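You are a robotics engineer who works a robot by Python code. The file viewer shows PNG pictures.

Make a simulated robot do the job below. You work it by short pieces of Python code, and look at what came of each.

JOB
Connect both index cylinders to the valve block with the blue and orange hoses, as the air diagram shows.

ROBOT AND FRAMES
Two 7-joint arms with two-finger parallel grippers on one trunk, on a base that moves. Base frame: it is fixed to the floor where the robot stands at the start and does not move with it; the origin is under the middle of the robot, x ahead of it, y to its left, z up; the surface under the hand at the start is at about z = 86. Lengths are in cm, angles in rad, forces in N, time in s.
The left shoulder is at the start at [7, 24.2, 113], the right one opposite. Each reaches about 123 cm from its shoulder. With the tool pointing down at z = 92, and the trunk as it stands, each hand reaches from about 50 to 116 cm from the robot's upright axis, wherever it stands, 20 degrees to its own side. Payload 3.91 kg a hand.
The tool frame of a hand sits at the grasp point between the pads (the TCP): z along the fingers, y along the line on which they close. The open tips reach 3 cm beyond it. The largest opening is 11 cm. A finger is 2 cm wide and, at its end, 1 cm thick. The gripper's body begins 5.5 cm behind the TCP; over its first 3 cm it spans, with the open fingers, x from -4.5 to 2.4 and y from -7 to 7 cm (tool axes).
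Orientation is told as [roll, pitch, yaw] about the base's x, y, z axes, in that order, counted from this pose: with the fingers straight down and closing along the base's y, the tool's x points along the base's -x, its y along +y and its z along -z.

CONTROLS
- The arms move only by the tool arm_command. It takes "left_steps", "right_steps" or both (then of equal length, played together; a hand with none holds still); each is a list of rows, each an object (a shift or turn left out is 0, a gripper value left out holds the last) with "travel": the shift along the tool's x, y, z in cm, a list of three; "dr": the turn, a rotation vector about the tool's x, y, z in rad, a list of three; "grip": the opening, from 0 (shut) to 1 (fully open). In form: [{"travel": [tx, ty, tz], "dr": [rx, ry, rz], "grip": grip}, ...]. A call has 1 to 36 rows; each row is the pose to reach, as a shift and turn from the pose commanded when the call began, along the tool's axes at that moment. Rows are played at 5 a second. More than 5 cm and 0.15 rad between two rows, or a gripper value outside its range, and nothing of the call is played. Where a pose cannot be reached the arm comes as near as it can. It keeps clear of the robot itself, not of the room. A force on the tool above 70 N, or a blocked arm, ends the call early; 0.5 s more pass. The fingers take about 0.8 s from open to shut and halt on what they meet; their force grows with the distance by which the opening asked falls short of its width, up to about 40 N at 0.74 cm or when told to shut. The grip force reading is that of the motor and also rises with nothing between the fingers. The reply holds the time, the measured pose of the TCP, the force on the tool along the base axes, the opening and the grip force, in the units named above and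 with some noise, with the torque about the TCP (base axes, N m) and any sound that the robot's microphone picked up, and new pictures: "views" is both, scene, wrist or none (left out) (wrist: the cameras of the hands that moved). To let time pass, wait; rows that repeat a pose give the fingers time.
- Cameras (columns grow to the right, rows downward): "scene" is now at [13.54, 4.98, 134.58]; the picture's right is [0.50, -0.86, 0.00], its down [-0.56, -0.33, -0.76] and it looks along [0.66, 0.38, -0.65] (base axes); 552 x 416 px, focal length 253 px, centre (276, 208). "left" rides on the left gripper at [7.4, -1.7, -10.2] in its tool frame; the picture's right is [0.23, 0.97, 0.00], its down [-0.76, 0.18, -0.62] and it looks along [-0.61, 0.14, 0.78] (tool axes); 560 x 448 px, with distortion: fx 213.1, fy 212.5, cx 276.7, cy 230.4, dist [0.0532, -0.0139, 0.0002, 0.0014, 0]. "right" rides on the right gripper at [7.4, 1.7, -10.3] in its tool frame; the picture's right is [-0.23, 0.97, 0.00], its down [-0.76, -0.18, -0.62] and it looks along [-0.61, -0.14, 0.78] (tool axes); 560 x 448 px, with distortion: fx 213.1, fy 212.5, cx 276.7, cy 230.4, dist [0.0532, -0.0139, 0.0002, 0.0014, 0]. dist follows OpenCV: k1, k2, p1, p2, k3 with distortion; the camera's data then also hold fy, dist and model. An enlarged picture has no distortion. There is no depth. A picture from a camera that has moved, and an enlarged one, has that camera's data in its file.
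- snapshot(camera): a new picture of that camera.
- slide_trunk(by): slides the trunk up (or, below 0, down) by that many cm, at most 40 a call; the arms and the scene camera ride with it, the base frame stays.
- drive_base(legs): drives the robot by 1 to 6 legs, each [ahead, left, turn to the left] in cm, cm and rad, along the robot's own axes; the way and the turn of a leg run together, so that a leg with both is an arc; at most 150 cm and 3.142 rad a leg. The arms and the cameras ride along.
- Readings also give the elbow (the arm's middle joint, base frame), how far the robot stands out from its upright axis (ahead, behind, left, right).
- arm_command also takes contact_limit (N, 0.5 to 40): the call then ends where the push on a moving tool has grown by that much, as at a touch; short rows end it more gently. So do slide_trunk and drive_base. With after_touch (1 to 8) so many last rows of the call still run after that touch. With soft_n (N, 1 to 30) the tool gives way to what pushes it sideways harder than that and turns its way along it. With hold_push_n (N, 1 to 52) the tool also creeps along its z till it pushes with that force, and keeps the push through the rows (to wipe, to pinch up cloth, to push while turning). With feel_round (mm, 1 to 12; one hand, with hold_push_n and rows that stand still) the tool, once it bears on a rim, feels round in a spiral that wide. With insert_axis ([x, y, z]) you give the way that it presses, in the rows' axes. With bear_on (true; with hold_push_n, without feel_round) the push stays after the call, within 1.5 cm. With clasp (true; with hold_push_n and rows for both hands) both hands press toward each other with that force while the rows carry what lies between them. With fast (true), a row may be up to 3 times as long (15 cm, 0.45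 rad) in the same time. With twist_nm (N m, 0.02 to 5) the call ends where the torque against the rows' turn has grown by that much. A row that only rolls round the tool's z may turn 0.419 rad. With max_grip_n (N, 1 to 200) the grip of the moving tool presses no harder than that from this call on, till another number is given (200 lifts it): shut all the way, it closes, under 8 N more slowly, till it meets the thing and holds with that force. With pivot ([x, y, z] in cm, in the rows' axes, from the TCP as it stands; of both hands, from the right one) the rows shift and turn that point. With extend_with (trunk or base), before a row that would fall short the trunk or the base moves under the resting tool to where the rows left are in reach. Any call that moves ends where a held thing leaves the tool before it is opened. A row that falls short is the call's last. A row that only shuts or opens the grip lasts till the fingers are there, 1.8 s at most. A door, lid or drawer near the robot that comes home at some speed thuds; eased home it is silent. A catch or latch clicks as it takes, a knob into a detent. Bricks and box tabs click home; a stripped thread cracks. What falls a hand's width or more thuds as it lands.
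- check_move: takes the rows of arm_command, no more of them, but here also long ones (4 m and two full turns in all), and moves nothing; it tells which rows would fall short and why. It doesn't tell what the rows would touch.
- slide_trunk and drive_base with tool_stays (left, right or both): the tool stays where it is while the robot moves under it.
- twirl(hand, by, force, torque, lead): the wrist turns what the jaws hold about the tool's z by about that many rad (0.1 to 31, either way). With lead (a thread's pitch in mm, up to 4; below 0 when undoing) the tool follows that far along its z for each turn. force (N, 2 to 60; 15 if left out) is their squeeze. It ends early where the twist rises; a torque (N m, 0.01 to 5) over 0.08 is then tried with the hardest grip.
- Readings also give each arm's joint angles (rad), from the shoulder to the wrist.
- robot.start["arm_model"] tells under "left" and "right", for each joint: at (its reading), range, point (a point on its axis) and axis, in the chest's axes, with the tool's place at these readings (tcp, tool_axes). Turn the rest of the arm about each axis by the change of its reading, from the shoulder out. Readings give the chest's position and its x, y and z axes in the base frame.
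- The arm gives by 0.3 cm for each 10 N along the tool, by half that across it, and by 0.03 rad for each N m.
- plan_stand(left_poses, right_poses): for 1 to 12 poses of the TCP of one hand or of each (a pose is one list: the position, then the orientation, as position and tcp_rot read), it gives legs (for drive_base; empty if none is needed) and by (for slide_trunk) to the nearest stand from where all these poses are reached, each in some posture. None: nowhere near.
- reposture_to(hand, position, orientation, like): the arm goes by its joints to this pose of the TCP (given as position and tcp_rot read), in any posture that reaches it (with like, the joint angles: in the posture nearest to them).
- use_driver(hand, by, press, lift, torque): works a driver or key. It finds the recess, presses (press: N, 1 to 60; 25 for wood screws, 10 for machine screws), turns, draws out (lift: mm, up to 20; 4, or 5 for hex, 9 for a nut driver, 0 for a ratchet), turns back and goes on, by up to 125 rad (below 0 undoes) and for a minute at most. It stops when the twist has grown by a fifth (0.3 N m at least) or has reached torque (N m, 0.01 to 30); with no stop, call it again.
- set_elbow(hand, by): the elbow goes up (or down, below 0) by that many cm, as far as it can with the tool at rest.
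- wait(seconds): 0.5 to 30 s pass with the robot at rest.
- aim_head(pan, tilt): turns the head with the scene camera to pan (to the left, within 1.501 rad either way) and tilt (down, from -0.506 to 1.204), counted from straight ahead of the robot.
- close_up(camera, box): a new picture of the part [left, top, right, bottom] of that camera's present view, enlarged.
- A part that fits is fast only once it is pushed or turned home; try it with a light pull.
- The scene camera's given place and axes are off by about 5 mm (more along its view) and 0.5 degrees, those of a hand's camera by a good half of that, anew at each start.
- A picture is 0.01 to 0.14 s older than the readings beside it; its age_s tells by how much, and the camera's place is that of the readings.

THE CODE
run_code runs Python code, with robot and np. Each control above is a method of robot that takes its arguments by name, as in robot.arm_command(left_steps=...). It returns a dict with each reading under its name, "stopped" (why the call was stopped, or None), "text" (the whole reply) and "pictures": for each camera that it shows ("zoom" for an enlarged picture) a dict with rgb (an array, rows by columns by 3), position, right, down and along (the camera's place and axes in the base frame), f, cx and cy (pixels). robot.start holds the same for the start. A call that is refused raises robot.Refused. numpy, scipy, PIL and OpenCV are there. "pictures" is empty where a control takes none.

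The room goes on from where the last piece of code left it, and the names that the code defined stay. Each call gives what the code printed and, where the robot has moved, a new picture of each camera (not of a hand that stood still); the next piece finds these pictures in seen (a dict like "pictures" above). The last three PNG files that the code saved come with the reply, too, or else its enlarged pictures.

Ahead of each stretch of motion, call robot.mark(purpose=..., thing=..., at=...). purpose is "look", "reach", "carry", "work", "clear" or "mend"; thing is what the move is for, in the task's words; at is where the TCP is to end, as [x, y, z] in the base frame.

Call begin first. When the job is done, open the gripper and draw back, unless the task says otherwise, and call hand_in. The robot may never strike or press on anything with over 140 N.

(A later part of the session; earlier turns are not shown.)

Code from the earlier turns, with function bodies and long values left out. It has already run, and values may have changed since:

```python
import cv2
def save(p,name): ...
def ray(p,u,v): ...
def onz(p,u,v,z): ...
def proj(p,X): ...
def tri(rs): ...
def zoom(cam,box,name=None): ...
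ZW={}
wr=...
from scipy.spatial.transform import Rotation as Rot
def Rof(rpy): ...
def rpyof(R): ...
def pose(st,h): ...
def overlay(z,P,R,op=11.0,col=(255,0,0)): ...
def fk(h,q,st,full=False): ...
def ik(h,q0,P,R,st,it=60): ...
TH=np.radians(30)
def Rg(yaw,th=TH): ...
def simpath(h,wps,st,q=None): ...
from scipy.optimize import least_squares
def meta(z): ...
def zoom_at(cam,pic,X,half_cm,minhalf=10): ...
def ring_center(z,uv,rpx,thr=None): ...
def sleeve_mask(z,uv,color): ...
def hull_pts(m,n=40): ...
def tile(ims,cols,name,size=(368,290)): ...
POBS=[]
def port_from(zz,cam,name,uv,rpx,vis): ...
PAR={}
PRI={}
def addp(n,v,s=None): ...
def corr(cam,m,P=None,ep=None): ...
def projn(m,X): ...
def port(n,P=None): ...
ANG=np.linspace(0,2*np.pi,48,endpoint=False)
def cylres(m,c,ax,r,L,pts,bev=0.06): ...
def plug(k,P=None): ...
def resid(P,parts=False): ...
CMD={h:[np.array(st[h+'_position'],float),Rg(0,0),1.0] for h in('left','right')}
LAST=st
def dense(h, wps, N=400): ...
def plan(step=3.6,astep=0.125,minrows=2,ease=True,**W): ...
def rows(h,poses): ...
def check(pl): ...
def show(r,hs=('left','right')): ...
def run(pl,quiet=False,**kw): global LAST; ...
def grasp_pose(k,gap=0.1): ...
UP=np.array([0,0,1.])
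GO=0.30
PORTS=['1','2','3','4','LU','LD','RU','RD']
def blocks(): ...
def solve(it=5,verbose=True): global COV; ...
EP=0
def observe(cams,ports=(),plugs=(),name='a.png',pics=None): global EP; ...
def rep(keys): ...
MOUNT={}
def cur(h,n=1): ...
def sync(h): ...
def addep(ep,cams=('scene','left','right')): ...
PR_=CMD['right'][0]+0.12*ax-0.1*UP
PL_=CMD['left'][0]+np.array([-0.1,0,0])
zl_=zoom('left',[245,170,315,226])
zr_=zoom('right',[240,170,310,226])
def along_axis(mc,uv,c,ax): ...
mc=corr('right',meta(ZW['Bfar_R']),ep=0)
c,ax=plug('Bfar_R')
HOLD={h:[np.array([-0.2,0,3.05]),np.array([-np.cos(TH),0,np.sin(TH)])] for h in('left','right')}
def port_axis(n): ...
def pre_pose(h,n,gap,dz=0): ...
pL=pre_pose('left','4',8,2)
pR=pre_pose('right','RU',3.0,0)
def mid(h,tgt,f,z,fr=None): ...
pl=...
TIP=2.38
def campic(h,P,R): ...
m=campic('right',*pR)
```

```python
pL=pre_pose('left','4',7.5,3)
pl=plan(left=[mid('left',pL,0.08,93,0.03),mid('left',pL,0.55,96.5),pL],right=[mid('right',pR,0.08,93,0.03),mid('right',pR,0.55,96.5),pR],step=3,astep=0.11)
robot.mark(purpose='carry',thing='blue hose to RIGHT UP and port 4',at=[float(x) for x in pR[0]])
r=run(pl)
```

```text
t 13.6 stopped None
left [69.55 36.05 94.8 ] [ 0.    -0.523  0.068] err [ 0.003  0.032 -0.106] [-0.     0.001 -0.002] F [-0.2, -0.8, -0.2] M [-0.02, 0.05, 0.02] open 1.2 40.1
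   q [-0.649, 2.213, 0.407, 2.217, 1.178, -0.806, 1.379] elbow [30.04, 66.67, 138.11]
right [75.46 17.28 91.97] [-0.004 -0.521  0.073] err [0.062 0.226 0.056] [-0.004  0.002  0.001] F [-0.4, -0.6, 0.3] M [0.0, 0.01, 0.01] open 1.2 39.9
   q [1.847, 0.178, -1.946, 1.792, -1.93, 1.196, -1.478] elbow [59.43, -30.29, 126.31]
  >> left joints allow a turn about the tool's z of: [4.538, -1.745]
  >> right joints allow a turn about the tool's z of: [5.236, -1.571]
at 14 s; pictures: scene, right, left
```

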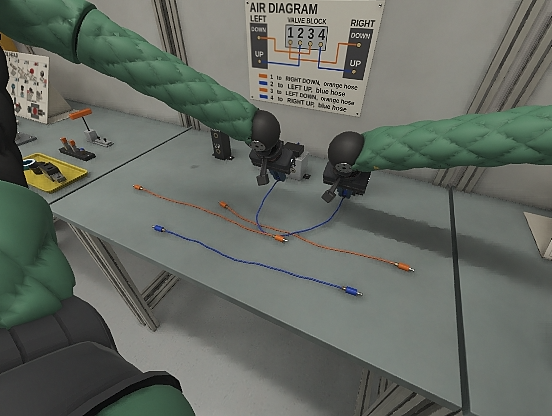

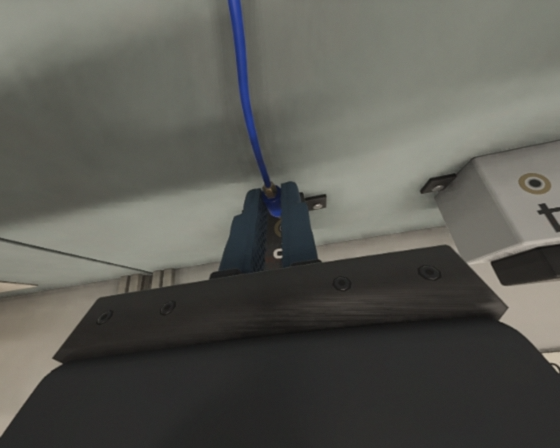

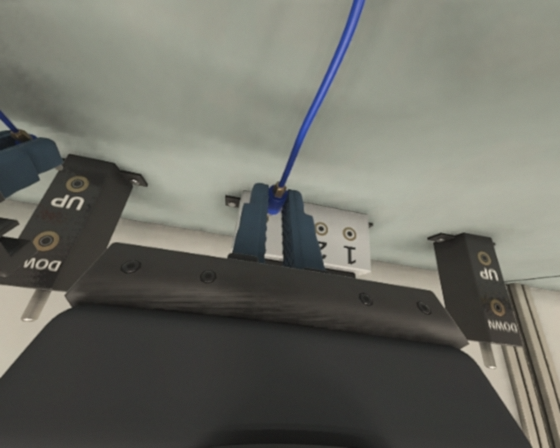

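```python
observe(['left','right'],PORTS,[])
solve();rep(['left','right','tz','blk','Lc','Rc','cz'])
za=zoom('left',[0,110,110,198]);zb2=zoom('right',[240,175,320,239]);zc=zoom('left',[235,175,315,239]);zd=zoom('scene',[245,140,385,245])
tile([za['rgb'],zb2['rgb'],zc['rgb'],zd['rgb']],2,'b.png',(560,448))
```

```text
left 1 off cm [-0.122 -0.049] size ratio [1.041 1.04 ]
left 2 off cm [-0.091 -0.052] size ratio [1.004 1.028]
left LU off cm [ 0.    -0.017] size ratio [1.058 1.056]
left LD off cm [-0.002  0.016] size ratio [1.059 1.061]
left RU off cm [-0.229 -0.095] size ratio [1.054 1.059]
left RD off cm [-0.229 -0.079] size ratio [1.061 1.027]
right 4 off cm [-0.027  0.046] size ratio [1.031 1.04 ]
{'pri': 0.67, 'port': 0.47, 'cyl': 0.36, 'tool': 0.37} last step 0.0015881262672889673
left [-0.001 -0.137 -0.317 -0.003  0.001  0.003] +- [0.013 0.034 0.035 0.001 0.001 0.001]
right [ 0.241 -0.11   0.31  -0.001 -0.003 -0.003] +- [0.013 0.034 0.034 0.001 0.001 0.001]
tz [85.904] +- [0.048]
blk [80.334 48.215 89.341  0.069  3.801] +- [0.075 0.056 0.06  0.003 0.012]
Lc [78.841 67.443] +- [0.044 0.039]
Rc [82.433 17.527] +- [0.052 0.031]
cz [89.393 95.691] +- [0.051 0.049]
at 14 s; pictures: a.png, b.png
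```

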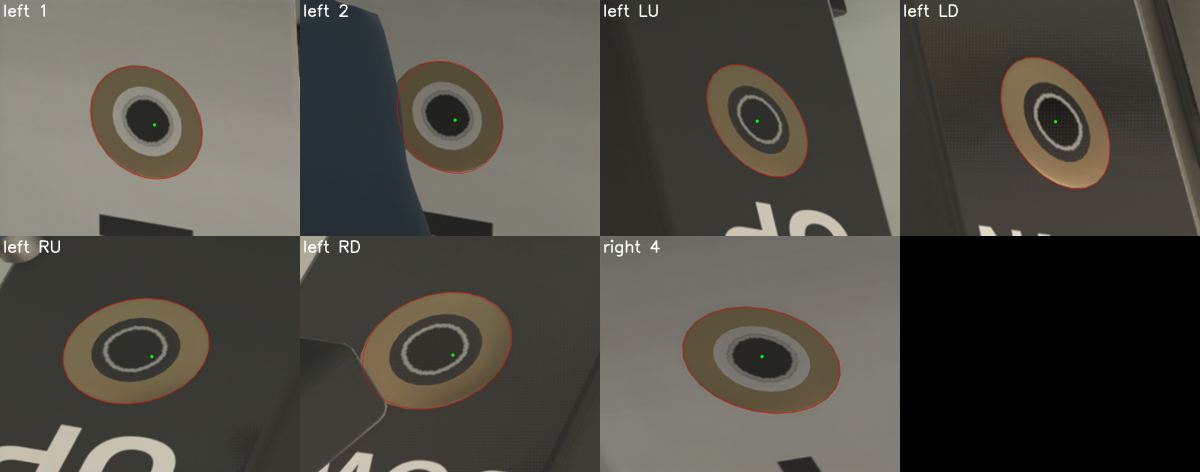

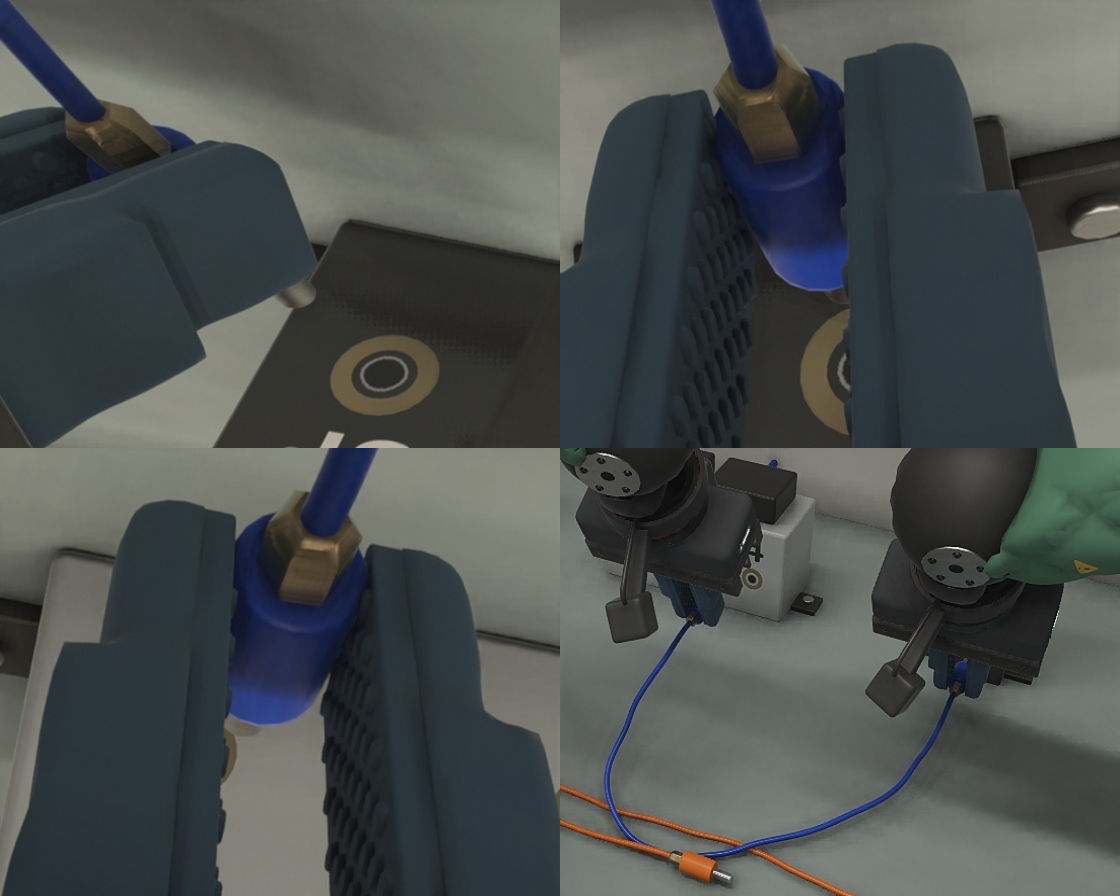

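```python
# drop the two partly hidden rings
POBS[:]=[o for o in POBS if not(o[4]==EP and o[0]=='left' and o[2] in('2','RD'))]
solve()
def toolcam(h,z):
    # corrected camera of picture z expressed in the tool frame
    m=meta(z);C=np.array([m['right'],m['down'],m['along']]).T
    R=Rot.from_matrix(C@MOUNT[h][1].T).as_matrix();P=m['position']-R@MOUNT[h][0]
    mc=corr(h,m);o=dict(mc);o['position']=R.T@(mc['position']-P)
    for k in('right','down','along'): o[k]=R.T@mc[k]
    return o,P,R
def draw_plug(im,m,c,ax,col=(255,255,0)):
    e1=np.cross(ax,[0.1,0.9,0.3]);e1/=np.linalg.norm(e1);e2=np.cross(ax,e1)
    ring=np.outer(np.cos(ANG),e1)+np.outer(np.sin(ANG),e2);r,L=PAR['cyl']
    for s,rr in((-L/2,r),(L/2,r-.03),(TIP-.08,.31),(-2.03,.22)):
        q=projn(m,c+ax*s+ring*rr)-.5;cv2.polylines(im,[np.round(q*16).astype(np.int32)],True,col,1,cv2.LINE_AA,4)
    return im
ims=[]
mR,PRr,RRr=toolcam('right',zb2);mL,PLl,RLl=toolcam('left',zc)
c,a=HOLD['right']
ims.append(draw_plug(np.array(za['rgb']).copy(),corr('left',meta(za),ep=EP),PRr+RRr@c,RRr@a))
ims.append(draw_plug(np.array(zb2['rgb']).copy(),mR,c,a))
ims.append(draw_plug(np.array(zc['rgb']).copy(),mL,c,a))
tile(ims,2,'b.png',(560,448));print(PAR['ep','left',EP],PAR['ep','right',EP])
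```

```text
{'pri': 0.68, 'port': 0.32, 'cyl': 0.36, 'tool': 0.37} last step 0.0016549744156063408
[ 0.102  0.036  0.068 -0.     0.    -0.001] [ 0.005 -0.031 -0.013  0.     0.    -0.   ]
at 14 s; pictures: b.png
```

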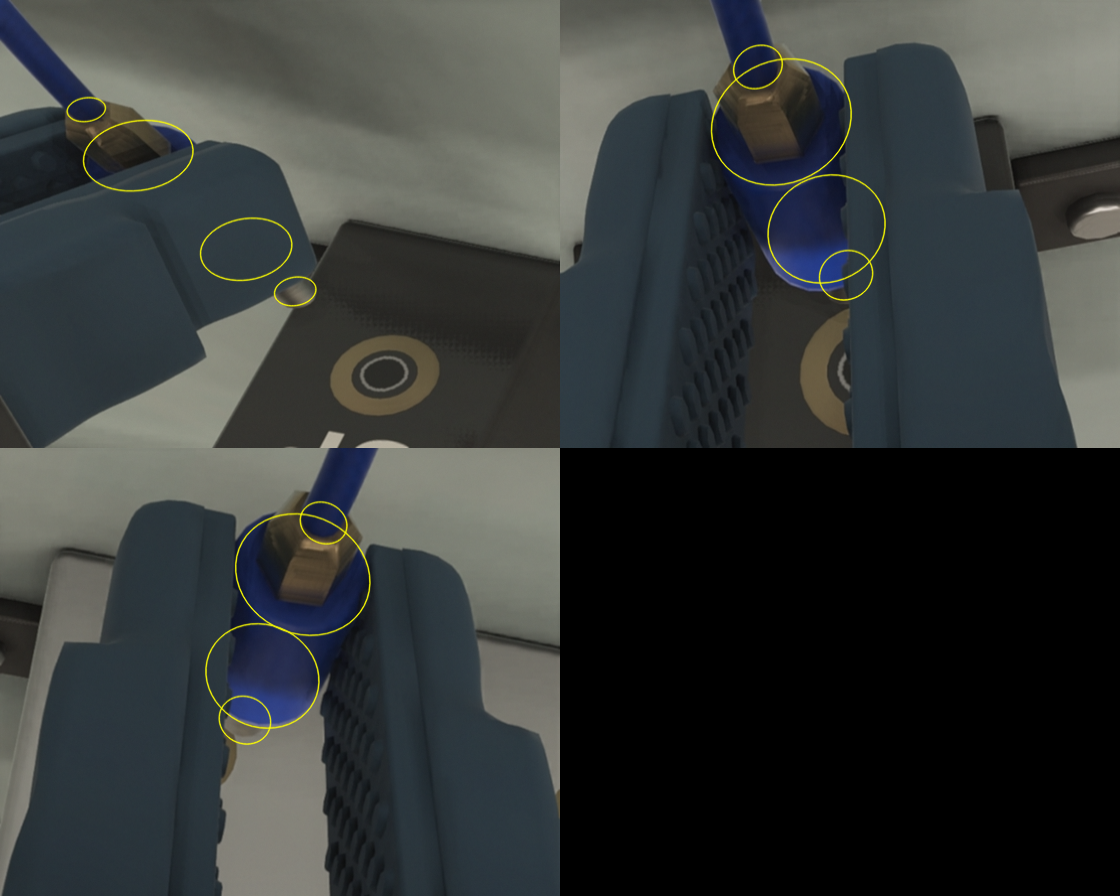

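```python
HOLD['right'][0]=np.array([-0.29,0,3.07]);HOLD['left'][0]=np.array([-0.16,0,3.06])
def tip_err(h,n,P,R):
    c,a=HOLD[h];t=P+R@(c+a*TIP);ax=port_axis(n);lat=np.cross(UP,ax);d=t-port(n);aw=R@a
    return np.array([d@ax,d@lat,d[2]]),np.array([aw@lat,aw[2]])
P,R=cur('right');print(tip_err('right','RU',P,R),tip_err('right','RU',*pose(LAST,'right')),tip_err('right','RU',*CMD['right'][:2]))
Pm=(P+pose(LAST,'right')[0])/2
CMD['right'][0]=(Pm+CMD['right'][0])/2
tg=pre_pose('right','RU',0.3)
robot.mark(purpose='work',thing='blue hose plug into RIGHT UP',at=[float(x) for x in pre_pose('right','RU',-1.27)[0]])
r=run(plan(right=[tg],step=1.2))
print(tip_err('right','RU',*pose(r,'right')),tip_err('right','RU',*cur('right')))
za=zoom('left',[30,130,110,194]);zb2=zoom('right',[240,175,320,239])
tile([za['rgb'],zb2['rgb']],2,'b.png',(560,448))
```

```text
(array([-2.75 ,  0.198,  0.057]), array([-0.002,  0.   ])) (array([-2.814,  0.23 ,  0.062]), array([ 0.   , -0.003])) (array([-2.886,  0.016,  0.017]), array([-0., -0.]))
t 14.9 stopped None
right [78.05 17.31 91.78] [-0.003 -0.521  0.07 ] err [ 0.072  0.09  -0.117] [-0.003  0.002 -0.002] F [0.9, 0.4, 0.3] M [0.02, -0.01, -0.01] open 1.2 39.9
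   q [1.836, 0.175, -1.946, 1.737, -1.922, 1.18, -1.525] elbow [58.96, -30.32, 125.71]
  >> right joints allow a turn about the tool's z of: [5.236, -1.571]
(array([-0.229,  0.069, -0.128]), array([-0.002, -0.003])) (array([-0.212,  0.005,  0.007]), array([-0.002,  0.001]))
at 15 s; pictures: scene, right, b.png
```

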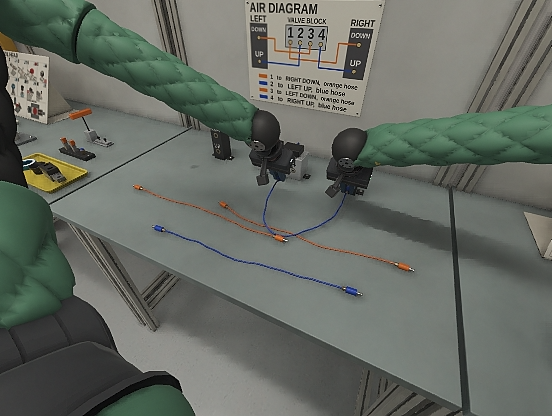

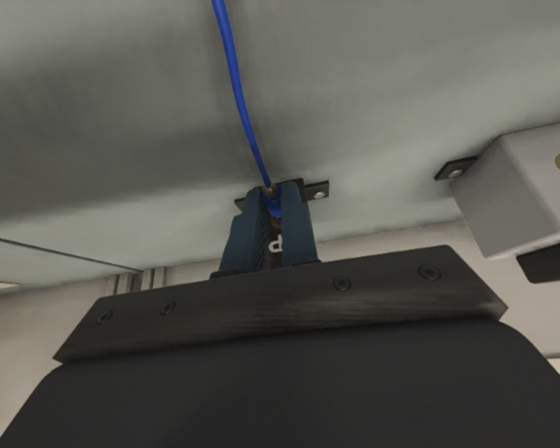

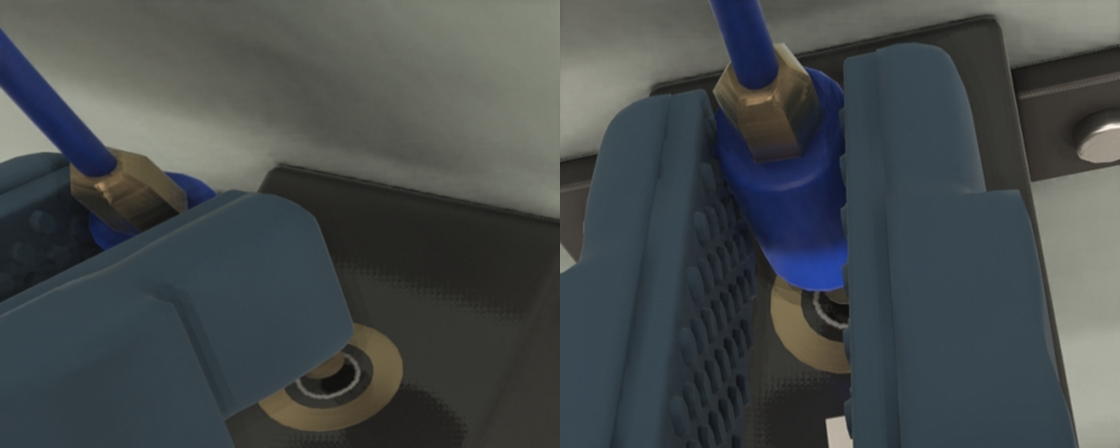

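```python
def push(h,n,force=20,feel=3,nrows=3):
    P,R,g=CMD[h];ax=R.T@port_axis(n)
    r=run({h:[(P,R,0.0)]*nrows},hold_push_n=force,feel_round=feel,insert_axis=[float(x) for x in ax])
    print('tip',tip_err(h,n,*pose(r,h)),tip_err(h,n,*cur(h)));return r
r=push('right','RU')
za=zoom('left',[30,130,110,194]);zb2=zoom('right',[240,175,320,239])
tile([za['rgb'],zb2['rgb']],2,'b.png',(560,448))
```

```text
t 19.5 stopped stopped in row 3 (right hand): it sank and bears again, or is held from two sides; the commanded pose is now the measured one
right [79.53 17.33 92.07] [-0.019 -0.461  0.08 ] err [0. 0. 0.] [0. 0. 0.] F [-2.5, -1.1, 1.2] M [0.01, 0.0, -0.07] open 1.2 39.7
   q [1.826, 0.166, -1.93, 1.67, -1.84, 1.189, -1.618] elbow [59.36, -29.5, 125.52]
  >> right joints allow a turn about the tool's z of: [5.236, -1.396]
  >> the right tool went since the first touch: [0.98, 0.1, 0.2]
  >> heard: snap
  >> stopped in row 3 (right hand): it sank and bears again, or is held from two sides; the commanded pose is now the measured one
tip (array([ 1.09 , -0.043, -0.082]), array([-0.   , -0.062])) (array([1.277, 0.02 , 0.065]), array([-0.  , -0.06]))
at 20 s; pictures: scene, right, b.png
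```

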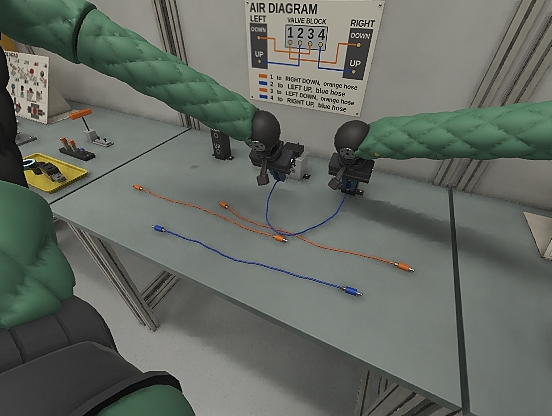

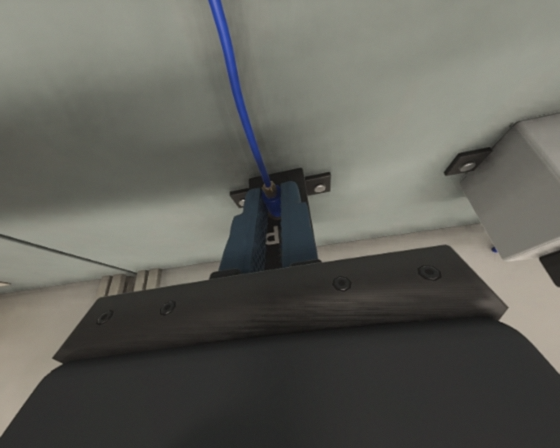

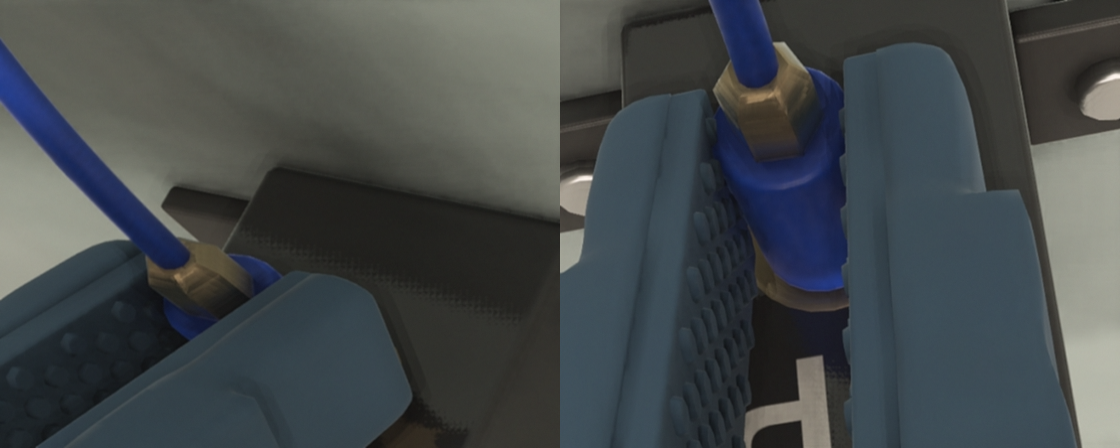

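```python
def tug(h,n,d=0.36,lim=6):
    P,R,g=CMD[h];ax=port_axis(n)
    r=run({h:[(P-ax*d*f,R,0.0) for f in (0.33,0.67,1.0)]},contact_limit=lim)
    print('tip',tip_err(h,n,*pose(r,h)),tip_err(h,n,*cur(h)));return r
r=tug('right','RU')
```

```text
t 20.8 stopped stopped in row 3 (right hand): the force on the tool changed by as much as was asked; the commanded pose now lies on the row's line, as far along as the tool got
right [79.5  17.32 92.05] [-0.02  -0.468  0.081] err [0. 0. 0.] [0. 0. 0.] F [2.4, 0.1, -0.8] M [-0.01, -0.05, 0.02] open 1.2 39.6
   q [1.826, 0.168, -1.932, 1.677, -1.85, 1.187, -1.613] elbow [59.44, -29.86, 125.47]
  >> right joints allow a turn about the tool's z of: [5.236, -1.396]
  >> stopped in row 3 (right hand): the force on the tool changed by as much as was asked; the commanded pose now lies on the row's line, as far along as the tool got
tip (array([ 1.079, -0.051, -0.074]), array([ 0.   , -0.055])) (array([ 1.256, -0.081, -0.06 ]), array([ 0.   , -0.052]))
at 21 s; pictures: scene
```

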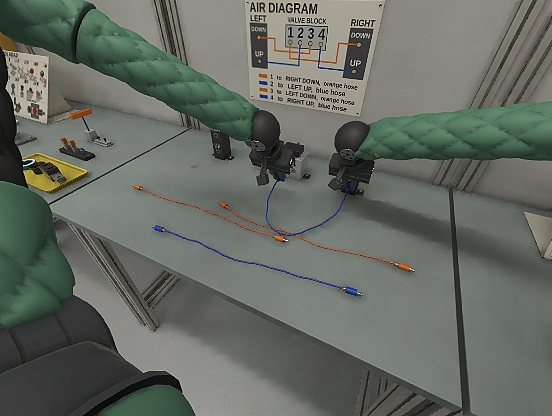

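```python
def release(h,d=7,g=0.25):
    P,R,_=CMD[h];u=np.array([-0.35,-0.02,0.94])
    return [(P,R,g),(P,R,g)]+[(P+u*d*f,R,g) for f in (0.1,0.35,0.7,0.92,1.0)]
rl=release('right')
robot.mark(purpose='clear',thing='blue hose plug in RIGHT UP',at=[float(x) for x in rl[-1][0]])
r=run({'right':rl})
def lineup(h,n,gap=0.3,via=True):
    Pm=(cur(h)[0]+pose(LAST,h)[0])/2;print('off cmd',Pm-CMD[h][0])
    CMD[h][0]=0.6*Pm+0.4*CMD[h][0]
    d0=-tip_err(h,n,*CMD[h][:2])[0][0]
    wp=([pre_pose(h,n,min(2.0,d0/2),0.15)] if via and d0>4 else [])+[pre_pose(h,n,gap)]
    r=run(plan(step=1.8 if len(wp)>1 else 1.2,**{h:wp}))
    print('tip',tip_err(h,n,*pose(r,h)),tip_err(h,n,*cur(h)));return r
robot.mark(purpose='work',thing='blue hose plug into port 4',at=[float(x) for x in pre_pose('left','4',-1.2)[0]])
r=lineup('left','4',0.4)
def held_view(h):
    return zoom(h,[235,175,315,239] if h=='left' else [240,175,320,239])
zc=held_view('left');za=zoom('scene',[320,160,380,205])
m,P,R=toolcam('left',zc)
tile([draw_plug(np.array(zc['rgb']).copy(),m,*HOLD['left']),za['rgb']],2,'b.png',(560,448))
```

```text
t 22.7 stopped None
right [77.1  17.01 98.64] [-0.02  -0.468  0.081] err [ 0.05 -0.17  0.01] [0. 0. 0.] F [-0.3, 0.8, 0.9] M [0.0, 0.01, 0.02] open 2.7 0.0
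   q [1.895, 0.194, -1.878, 1.735, -1.782, 1.246, -1.618] elbow [58.3, -31.11, 128.81]
  >> right joints allow a turn about the tool's z of: [5.061, -1.396]
off cmd [-0.042 -0.003 -0.061]
t 24.5 stopped None
left [76.66 36.7  91.86] [ 0.    -0.523  0.068] err [ 0.009  0.203 -0.072] [-0.     0.001 -0.003] F [-0.1, 0.4, 0.1] M [0.01, -0.01, 0.0] open 1.2 40.1
   q [-0.78, 2.295, 0.45, 2.053, 1.206, -0.721, 1.344] elbow [35.53, 63.85, 137.18]
  >> left joints allow a turn about the tool's z of: [4.538, -1.745]
tip (array([-0.378,  0.191, -0.075]), array([-0.003, -0.001])) (array([-0.344,  0.229, -0.064]), array([ 0.001, -0.001]))
at 25 s; pictures: scene, right, left, b.png
```

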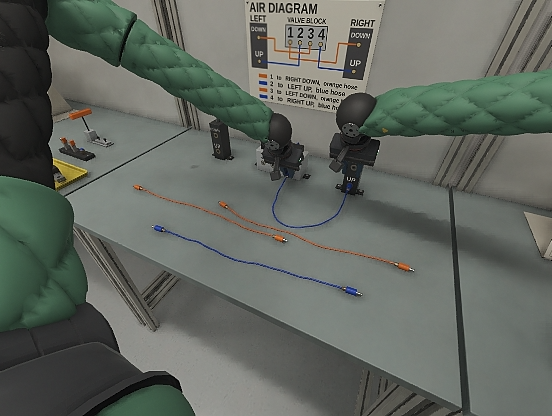

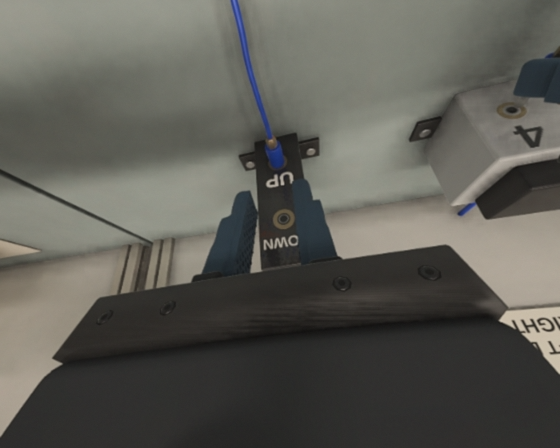

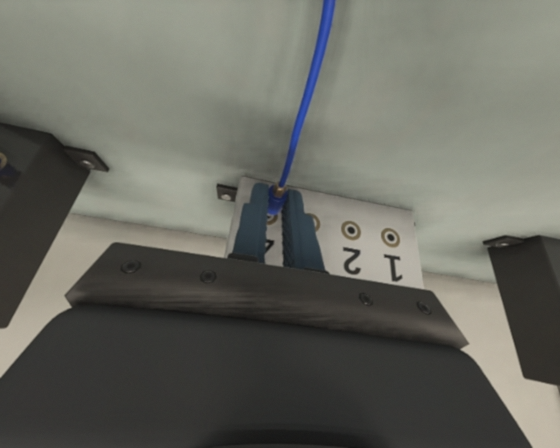

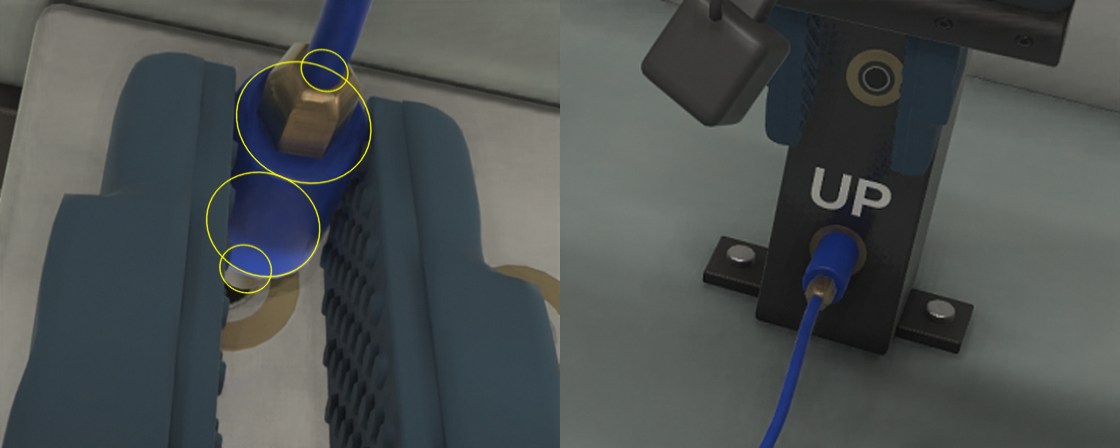

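```python
observe(['left','right'],['1','2','4','RD'],[])
solve();rep(['left','right','blk','Rc','cz'])
def best(h):
    # tool pose with this epoch's picture correction
    pp=robot.snapshot(camera=h)['pictures'][h];m=meta(pp)
    a=corr(h,m);b=corr(h,m,ep=EP)
    Ca=np.array([a['right'],a['down'],a['along']]).T;Cb=np.array([b['right'],b['down'],b['along']]).T
    P,R=cur(h);D=Cb@Ca.T
    return b['position']+D@(P-a['position']),D@R
print(tip_err('left','4',*best('left')))
```

```text
left 1 off cm [ 0.071 -0.057] size ratio [1.033 1.036]
left 2 off cm [ 0.048 -0.059] size ratio [1.033 1.036]
right RD off cm [-0.084 -0.028] size ratio [1.047 1.048]
{'pri': 0.65, 'port': 0.31, 'cyl': 0.36, 'tool': 0.4} last step 0.000946308759097935
left [ 0.001 -0.135 -0.305 -0.002  0.001  0.004] +- [0.013 0.035 0.034 0.001 0.001 0.001]
right [ 0.237 -0.108  0.322 -0.    -0.002 -0.003] +- [0.013 0.034 0.033 0.001 0.001 0.001]
blk [80.236 48.146 89.367  0.072  3.796] +- [0.064 0.051 0.056 0.003 0.011]
Rc [82.425 17.522] +- [0.053 0.028]
cz [89.367 95.675] +- [0.048 0.047]
(array([-0.259,  0.235, -0.037]), array([-0.   , -0.001]))
at 25 s; pictures: a.png
```

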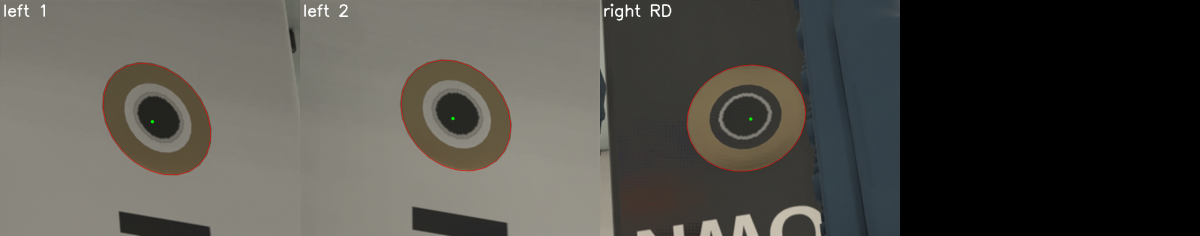

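```python
def insert(h,n,lim=18,err=None):
    e=tip_err(h,n,*best(h))[0] if err is None else err
    P,R,g=CMD[h];ax=port_axis(n);lat=np.cross(UP,ax)
    P1=P-e[1]*lat-e[2]*UP
    ds=[0.0]+list(np.arange(0.2,-e[0]+1.2+0.9,0.2))
    r=run({h:[(P1+ax*d,R,0.0) for d in ds]},contact_limit=lim)
    print('tip',tip_err(h,n,*pose(r,h)),tip_err(h,n,*cur(h)));return r
r=insert('left','4')
zc=held_view('left');za=zoom('right',[470,50,560,122])
m,P,R=toolcam('left',zc)
tile([draw_plug(np.array(zc['rgb']).copy(),m,*HOLD['left']),za['rgb']],2,'b.png',(560,448))
```

```text
t 27.3 stopped None
left [78.27 36.49 92.01] [ 0.005 -0.512  0.072] err [-0.592  0.07   0.041] [0.004 0.012 0.004] F [-16.1, 2.0, 0.2] M [0.07, 0.32, 0.07] open 1.2 39.8
   q [-0.801, 2.325, 0.463, 2.005, 1.258, -0.709, 1.307] elbow [36.69, 62.35, 137.22]
  >> left joints allow a turn about the tool's z of: [4.363, -1.745]
  >> heard: snap
tip (array([ 1.223, -0.073,  0.026]), array([ 0.003, -0.012])) (array([ 1.413, -0.08 ,  0.047]), array([ 0.005, -0.012]))
at 27 s; pictures: scene, left, b.png
```

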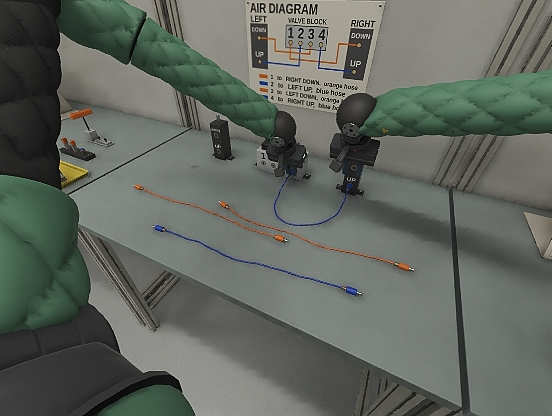

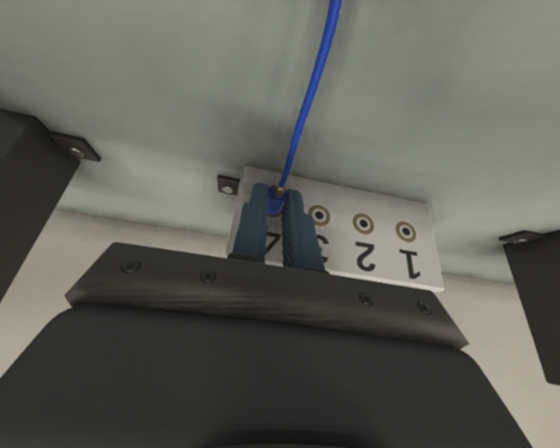

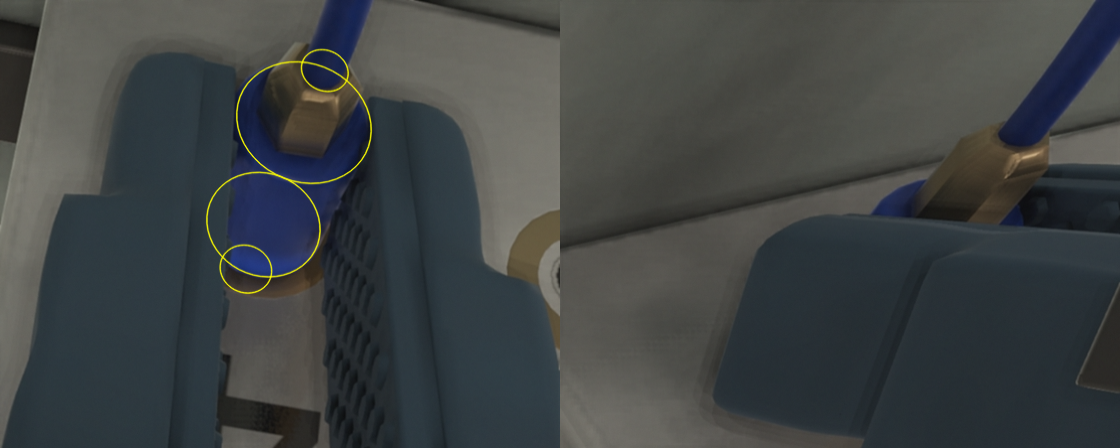

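```python
def tug(h,n,pull=5.0):
    P,R,g=CMD[h];ax=port_axis(n);F=-(np.array(LAST[h+'_force'])@ax)
    d=(F+pull)*0.037
    r=run({h:[(P-ax*d*f,R,0.0) for f in (0.5,1.0)]})
    print('pull N',np.array(r[h+'_force'])@ax,'tip',tip_err(h,n,*pose(r,h))[0],tip_err(h,n,*cur(h))[0]);return r
r=tug('left','4')
```

```text
t 27.8 stopped None
left [78.24 36.49 91.96] [ 0.005 -0.525  0.072] err [ 0.15   0.125 -0.009] [ 0.004 -0.001  0.004] F [3.6, 4.5, 1.1] M [0.1, -0.05, 0.16] open 1.2 39.9
   q [-0.798, 2.316, 0.461, 2.018, 1.225, -0.712, 1.333] elbow [36.47, 63.01, 137.27]
  >> left joints allow a turn about the tool's z of: [4.363, -1.745]
pull N 3.9128539666675692 tip [ 1.227 -0.071  0.029] [ 1.417 -0.142  0.026]
at 28 s; pictures: scene
```

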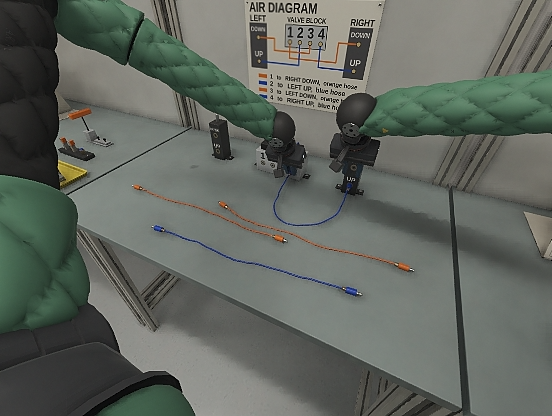

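```python
CMD['left'][0]=0.5*(CMD['left'][0]+pose(LAST,'left')[0])
rl=release('left',6)
robot.mark(purpose='clear',thing='blue hose plug in port 4',at=[float(x) for x in rl[-1][0]])
r=run({'left':rl})
def refit(k,cam,guess=None):
    # where does plug k lie now, by one picture (table height known)
    pic=robot.snapshot(camera=cam)['pictures'][cam];pc=corr(cam,meta(pic));pc['rgb']=pic['rgb']
    x0=PAR[k].copy() if guess is None else np.array(guess,float);zc_=PAR['tz'][0]+PAR['cyl'][0]
    c=np.r_[x0[:2],zc_];z=zoom_at(cam,pc,c,3.0);mc=corr(cam,meta(z));pts=hull_pts(sleeve_mask(z,projn(mc,c),k[0]))
    s=least_squares(lambda x:cylres(mc,np.r_[x[:2],zc_],np.array([np.cos(x[2]),np.sin(x[2]),0]),*PAR['cyl'],pts),x0,loss='soft_l1')
    im=draw_plug(np.array(z['rgb']).copy(),mc,np.r_[s.x[:2],zc_],np.array([np.cos(s.x[2]),np.sin(s.x[2]),0]))
    print(k,cam,s.x,'shift',s.x-PAR[k],'rms px',np.sqrt(np.mean(s.fun**2)).round(2));return s.x,im
ims=[refit(k,'scene')[1] for k in('O2_L','O2_R','O1_R')]
ims.append(zoom('scene',[250,140,380,238])['rgb']);tile(ims,2,'b.png',(552,416))
```

```text
t 30.2 stopped None
left [75.97 36.43 97.72] [ 0.002 -0.523  0.075] err [-0.095  0.122  0.115] [0.002 0.001 0.005] F [-0.1, -0.1, 0.0] M [0.06, 0.02, 0.0] open 2.72 0.1
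   q [-0.675, 2.288, 0.449, 2.073, 1.326, -0.763, 1.26] elbow [32.74, 63.86, 139.61]
  >> left joints allow a turn about the tool's z of: [4.363, -1.745]
O2_L scene [57.234 47.804  1.37 ] shift [ 0.134 -0.297 -0.27 ] rms px 0.37
O2_R scene [60.593 -2.669 -1.524] shift [ 0.158  0.027 -0.022] rms px 0.74
O1_R scene [53.841 26.664 -1.493] shift [-0.03  -0.016  0.001] rms px 0.79
at 30 s; pictures: scene, left, b.png
```

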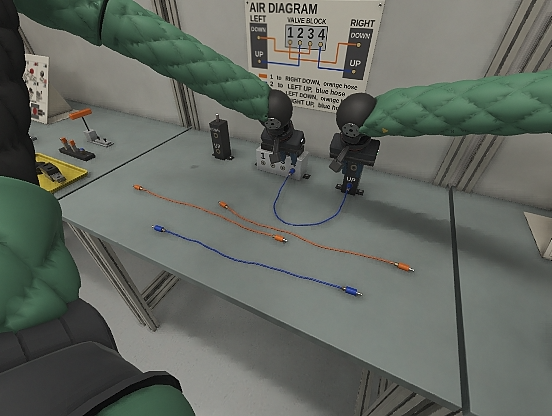

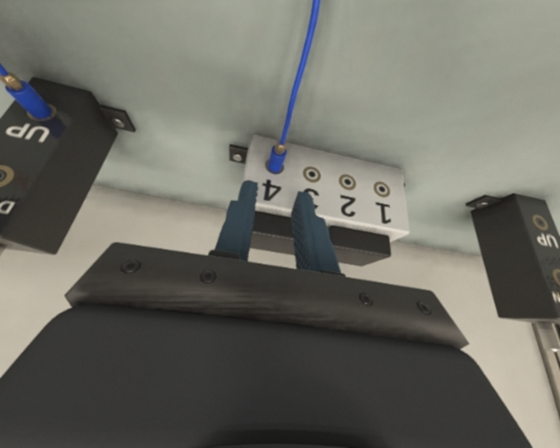

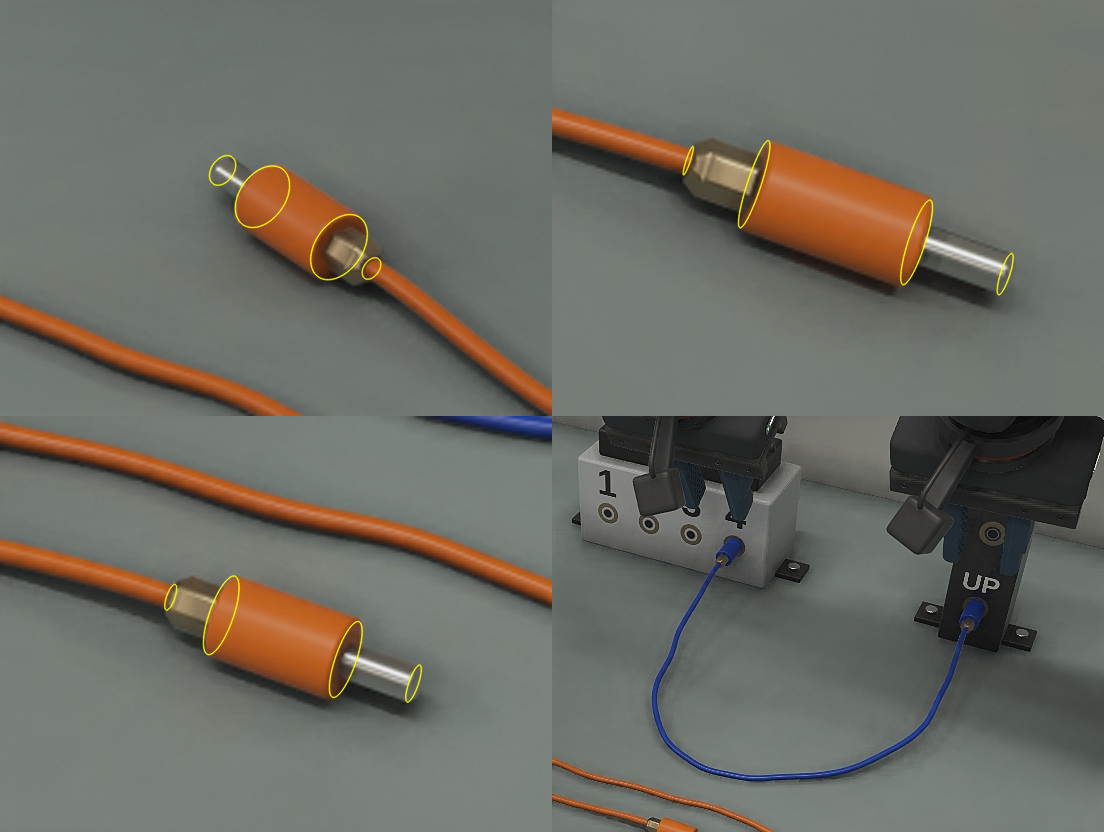

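```python
observe(['left'],['1','2','3','LU'],[],'c.png');solve();rep(['blk','Lc','tz'])
def newplug(k,k2,cam='scene',guess=None):
    x,im=refit(k,cam,guess);addp(k2,x,[.4,.4,.15]);return im
newplug('O2_L','O2b_L');newplug('O2_R','O2b_R')
def reach(kl,kr,hov=2.5,zmid=None):
    gl=grasp_pose(kl,0.12);gr=grasp_pose(kr,0.12);W={}
    for h,g in(('left',gl),('right',gr)):
        sync(h);t=(g[0]+hov*UP,g[1],GO)
        W[h]=[mid(h,t,0.7,zmid or max(97,CMD[h][0][2]-1),0.75),t]
    return plan(**W),gl,gr
pl,gl,gr=reach('O2b_L','O2b_R')
c=check(pl)
if 'every row is in reach' in c['text']:
    robot.mark(purpose='reach',thing='orange hose, both plugs',at=[float(x) for x in gr[0]])
    r=run(pl)
    observe(['left','right'],PORTS,['O2b_L','O2b_R']);solve();rep(['tz','O2b_L','O2b_R'])
```

```text
left 1 off cm [-0.193  0.035] size ratio [1.033 1.033]
left 2 off cm [-0.197  0.028] size ratio [1.035 1.034]
left 3 off cm [-0.202  0.022] size ratio [1.035 1.036]
left LU off cm [-0.235  0.055] size ratio [1.044 1.047]
{'pri': 0.67, 'port': 0.34, 'cyl': 0.36, 'tool': 0.43} last step 0.0012099142401720147
blk [80.215 48.112 89.393  0.071  3.797] +- [0.049 0.043 0.052 0.002 0.009]
Lc [78.853 67.44 ] +- [0.042 0.038]
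tz [85.896] +- [0.046]
O2_L scene [57.236 47.801  1.371] shift [ 0.134 -0.297 -0.27 ] rms px 0.35
O2_R scene [60.584 -2.674 -1.525] shift [ 0.158  0.027 -0.023] rms px 0.78
16 rows: every row is in reach
t 34.4 stopped None
left [57.11 46.45 91.38] [ 0.003 -0.525  1.364] err [ 0.196  0.237 -0.234] [ 0.002  0.002 -0.005] F [0.4, 0.2, -0.7] M [0.0, 0.03, 0.02] open 3.31 0.0
   q [-0.59, 2.197, 0.253, 2.309, 1.319, -1.323, 2.501] elbow [28.23, 67.49, 138.07]
right [60.37 -0.98 91.77] [-0.016 -0.521 -1.517] err [-0.139  0.076  0.156] [ 0.002  0.014 -0.   ] F [0.0, 0.2, -0.3] M [-0.01, 0.0, -0.01] open 3.34 0.1
   q [1.897, 0.318, -1.997, 2.025, -1.421, 1.674, -0.012] elbow [57.35, -37.76, 128.22]
  >> left joints allow a turn about the tool's z of: [5.585, -0.524]
  >> right joints allow a turn about the tool's z of: [3.316, -2.967]
left O2b_L max off cm 0.192 True
right O2b_R max off cm 0.205 True
{'pri': 0.64, 'port': 0.33, 'cyl': 0.36, 'tool': 0.42} last step 0.0015401549696641632
tz [85.914] +- [0.045]
O2b_L [57.359 47.61   1.382] +- [0.065 0.087 0.005]
O2b_R [60.767 -2.555 -1.521] +- [0.065 0.085 0.005]
at 34 s; pictures: scene, right, left, c.png, a.png
```

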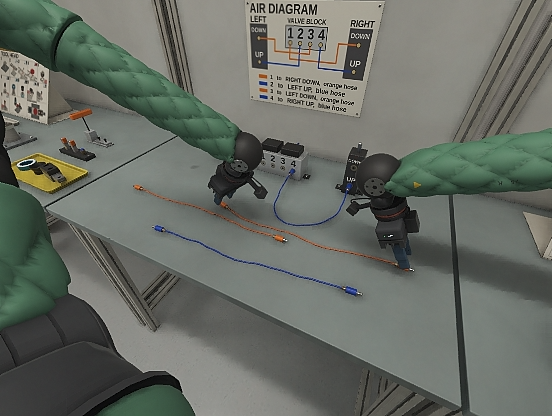

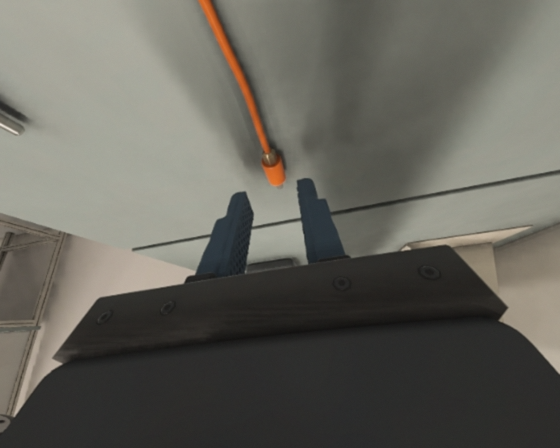

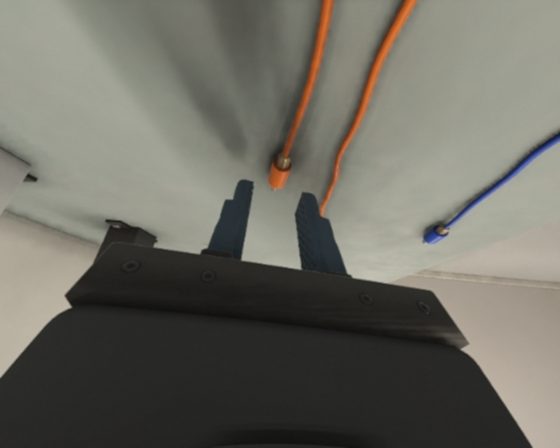

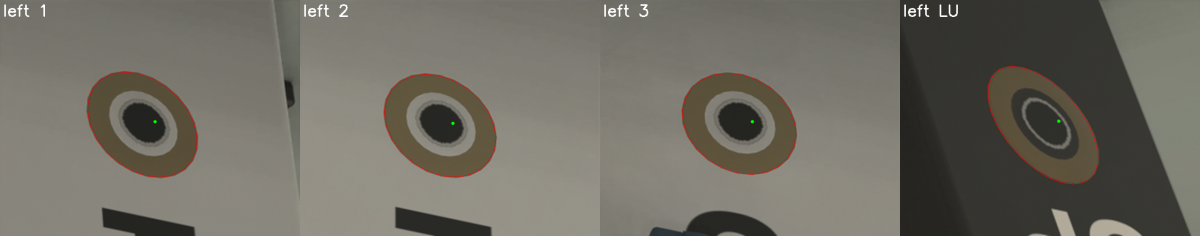

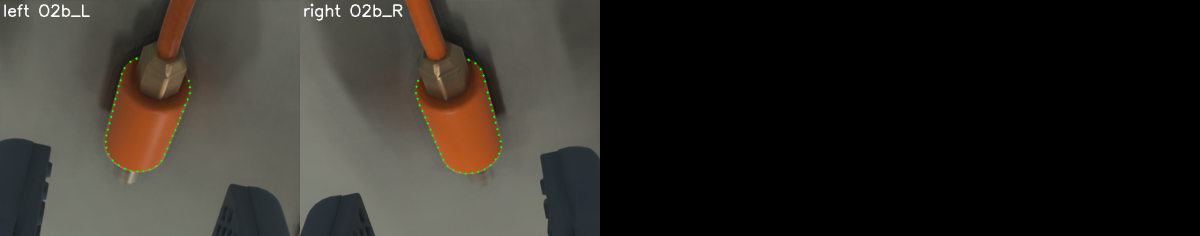

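```python
def in_tool(h,k):
    P,R=best(h);c,ax=plug(k);T=P+3*R[:,2]
    return R.T@(c-P),(c-T)@ax,T[2]-0.5-PAR['tz'][0],(c-T)@np.cross(UP,ax)
def descend_close(kl,kr):
    K={'left':kl,'right':kr};W={}
    for h,k in K.items():
        P,R=best(h);CMD[h][0]=P;CMD[h][1]=R;g=grasp_pose(k,0.14);W[h]=[(g[0],g[1],GO)]
    r=run(plan(step=1.2,**W),contact_limit=5)
    if r['stopped']: return r
    observe(['left','right'],[],[kl,kr]);solve(verbose=False)
    pl={}
    for h,k in K.items():
        ct,ahead,gap,side=in_tool(h,k);print(h,ct,'ahead %.2f gap %.2f side %.2f'%(ahead,gap,side))
        ax=plug(k)[1];d=ax*np.clip(ahead-0.15,-.3,.3)-UP*np.clip(gap-0.12,-.2,.2)+np.cross(UP,ax)*np.clip(side,-.3,.3)*0.7
        P,R,_=CMD[h];pl[h]=[(P+d,R,g) for g in(0.22,0,0)]
        c=ct-R.T@d;c[1]=0;HOLD[h]=[c,np.array([-np.cos(TH),0,np.sin(TH)])]
    return run(pl)
r=descend_close('O2b_L','O2b_R')
def hold_views():
    ims=[]
    for h in('left','right'):
        z=held_view(h);m,P,R=toolcam(h,z);ims.append(draw_plug(np.array(z['rgb']).copy(),m,*HOLD[h]));print(h,HOLD[h])
    tile(ims,2,'b.png',(560,448))
hold_views()
```

```text
t 36.0 stopped None
left [56.85 46.13 89.23] [-0.002 -0.528  1.386] err [-0.205  0.111  0.078] [ 0.004 -0.003  0.003] F [0.6, -0.8, -0.2] M [-0.03, -0.01, -0.01] open 3.31 0.0
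   q [-0.644, 2.208, 0.262, 2.304, 1.288, -1.309, 2.555] elbow [29.76, 67.38, 137.39]
right [60.54 -1.12 89.34] [ 0.007 -0.523 -1.524] err [-0.146 -0.183  0.188] [ 0.001 -0.006  0.001] F [-1.1, -0.2, -1.2] M [0.0, 0.03, 0.04] open 3.34 0.1
   q [1.876, 0.305, -2.026, 2.021, -1.459, 1.648, 0.007] elbow [57.55, -37.36, 127.3]
  >> left joints allow a turn about the tool's z of: [5.585, -0.524]
  >> right joints allow a turn about the tool's z of: [2.967, -2.967]
left O2b_L max off cm 0.043 True
right O2b_R max off cm 0.141 True
left [-0.068 -0.012  3.097] ahead 0.11 gap 0.22 side -0.01
right [-0.01  -0.019  3.09 ] ahead 0.05 gap 0.24 side -0.02
t 36.8 stopped None
left [56.97 46.1  89.16] [-0.001 -0.527  1.384] err [-0.085  0.125  0.109] [ 0.003 -0.001  0.001] F [0.3, -1.1, 3.3] M [0.01, -0.03, 0.01] open 1.26 40.0
   q [-0.648, 2.208, 0.262, 2.304, 1.288, -1.307, 2.555] elbow [29.72, 67.22, 137.52]
right [60.48 -1.02 89.09] [ 0.004 -0.526 -1.524] err [-0.189 -0.179  0.062] [-0.002 -0.004 -0.001] F [-0.7, 0.1, 0.4] M [-0.01, -0.01, 0.02] open 1.23 39.6
   q [1.873, 0.302, -2.026, 2.018, -1.461, 1.648, 0.007] elbow [57.8, -37.02, 127.3]
  >> left joints allow a turn about the tool's z of: [5.585, -0.524]
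  >> right joints allow a turn about the tool's z of: [2.967, -2.967]
left [array([-0.155,  0.   ,  3.031]), array([-0.866,  0.   ,  0.5  ])]
right [array([-0.155,  0.   ,  3.031]), array([-0.866,  0.   ,  0.5  ])]
at 37 s; pictures: scene, right, left, a.png, b.png
```

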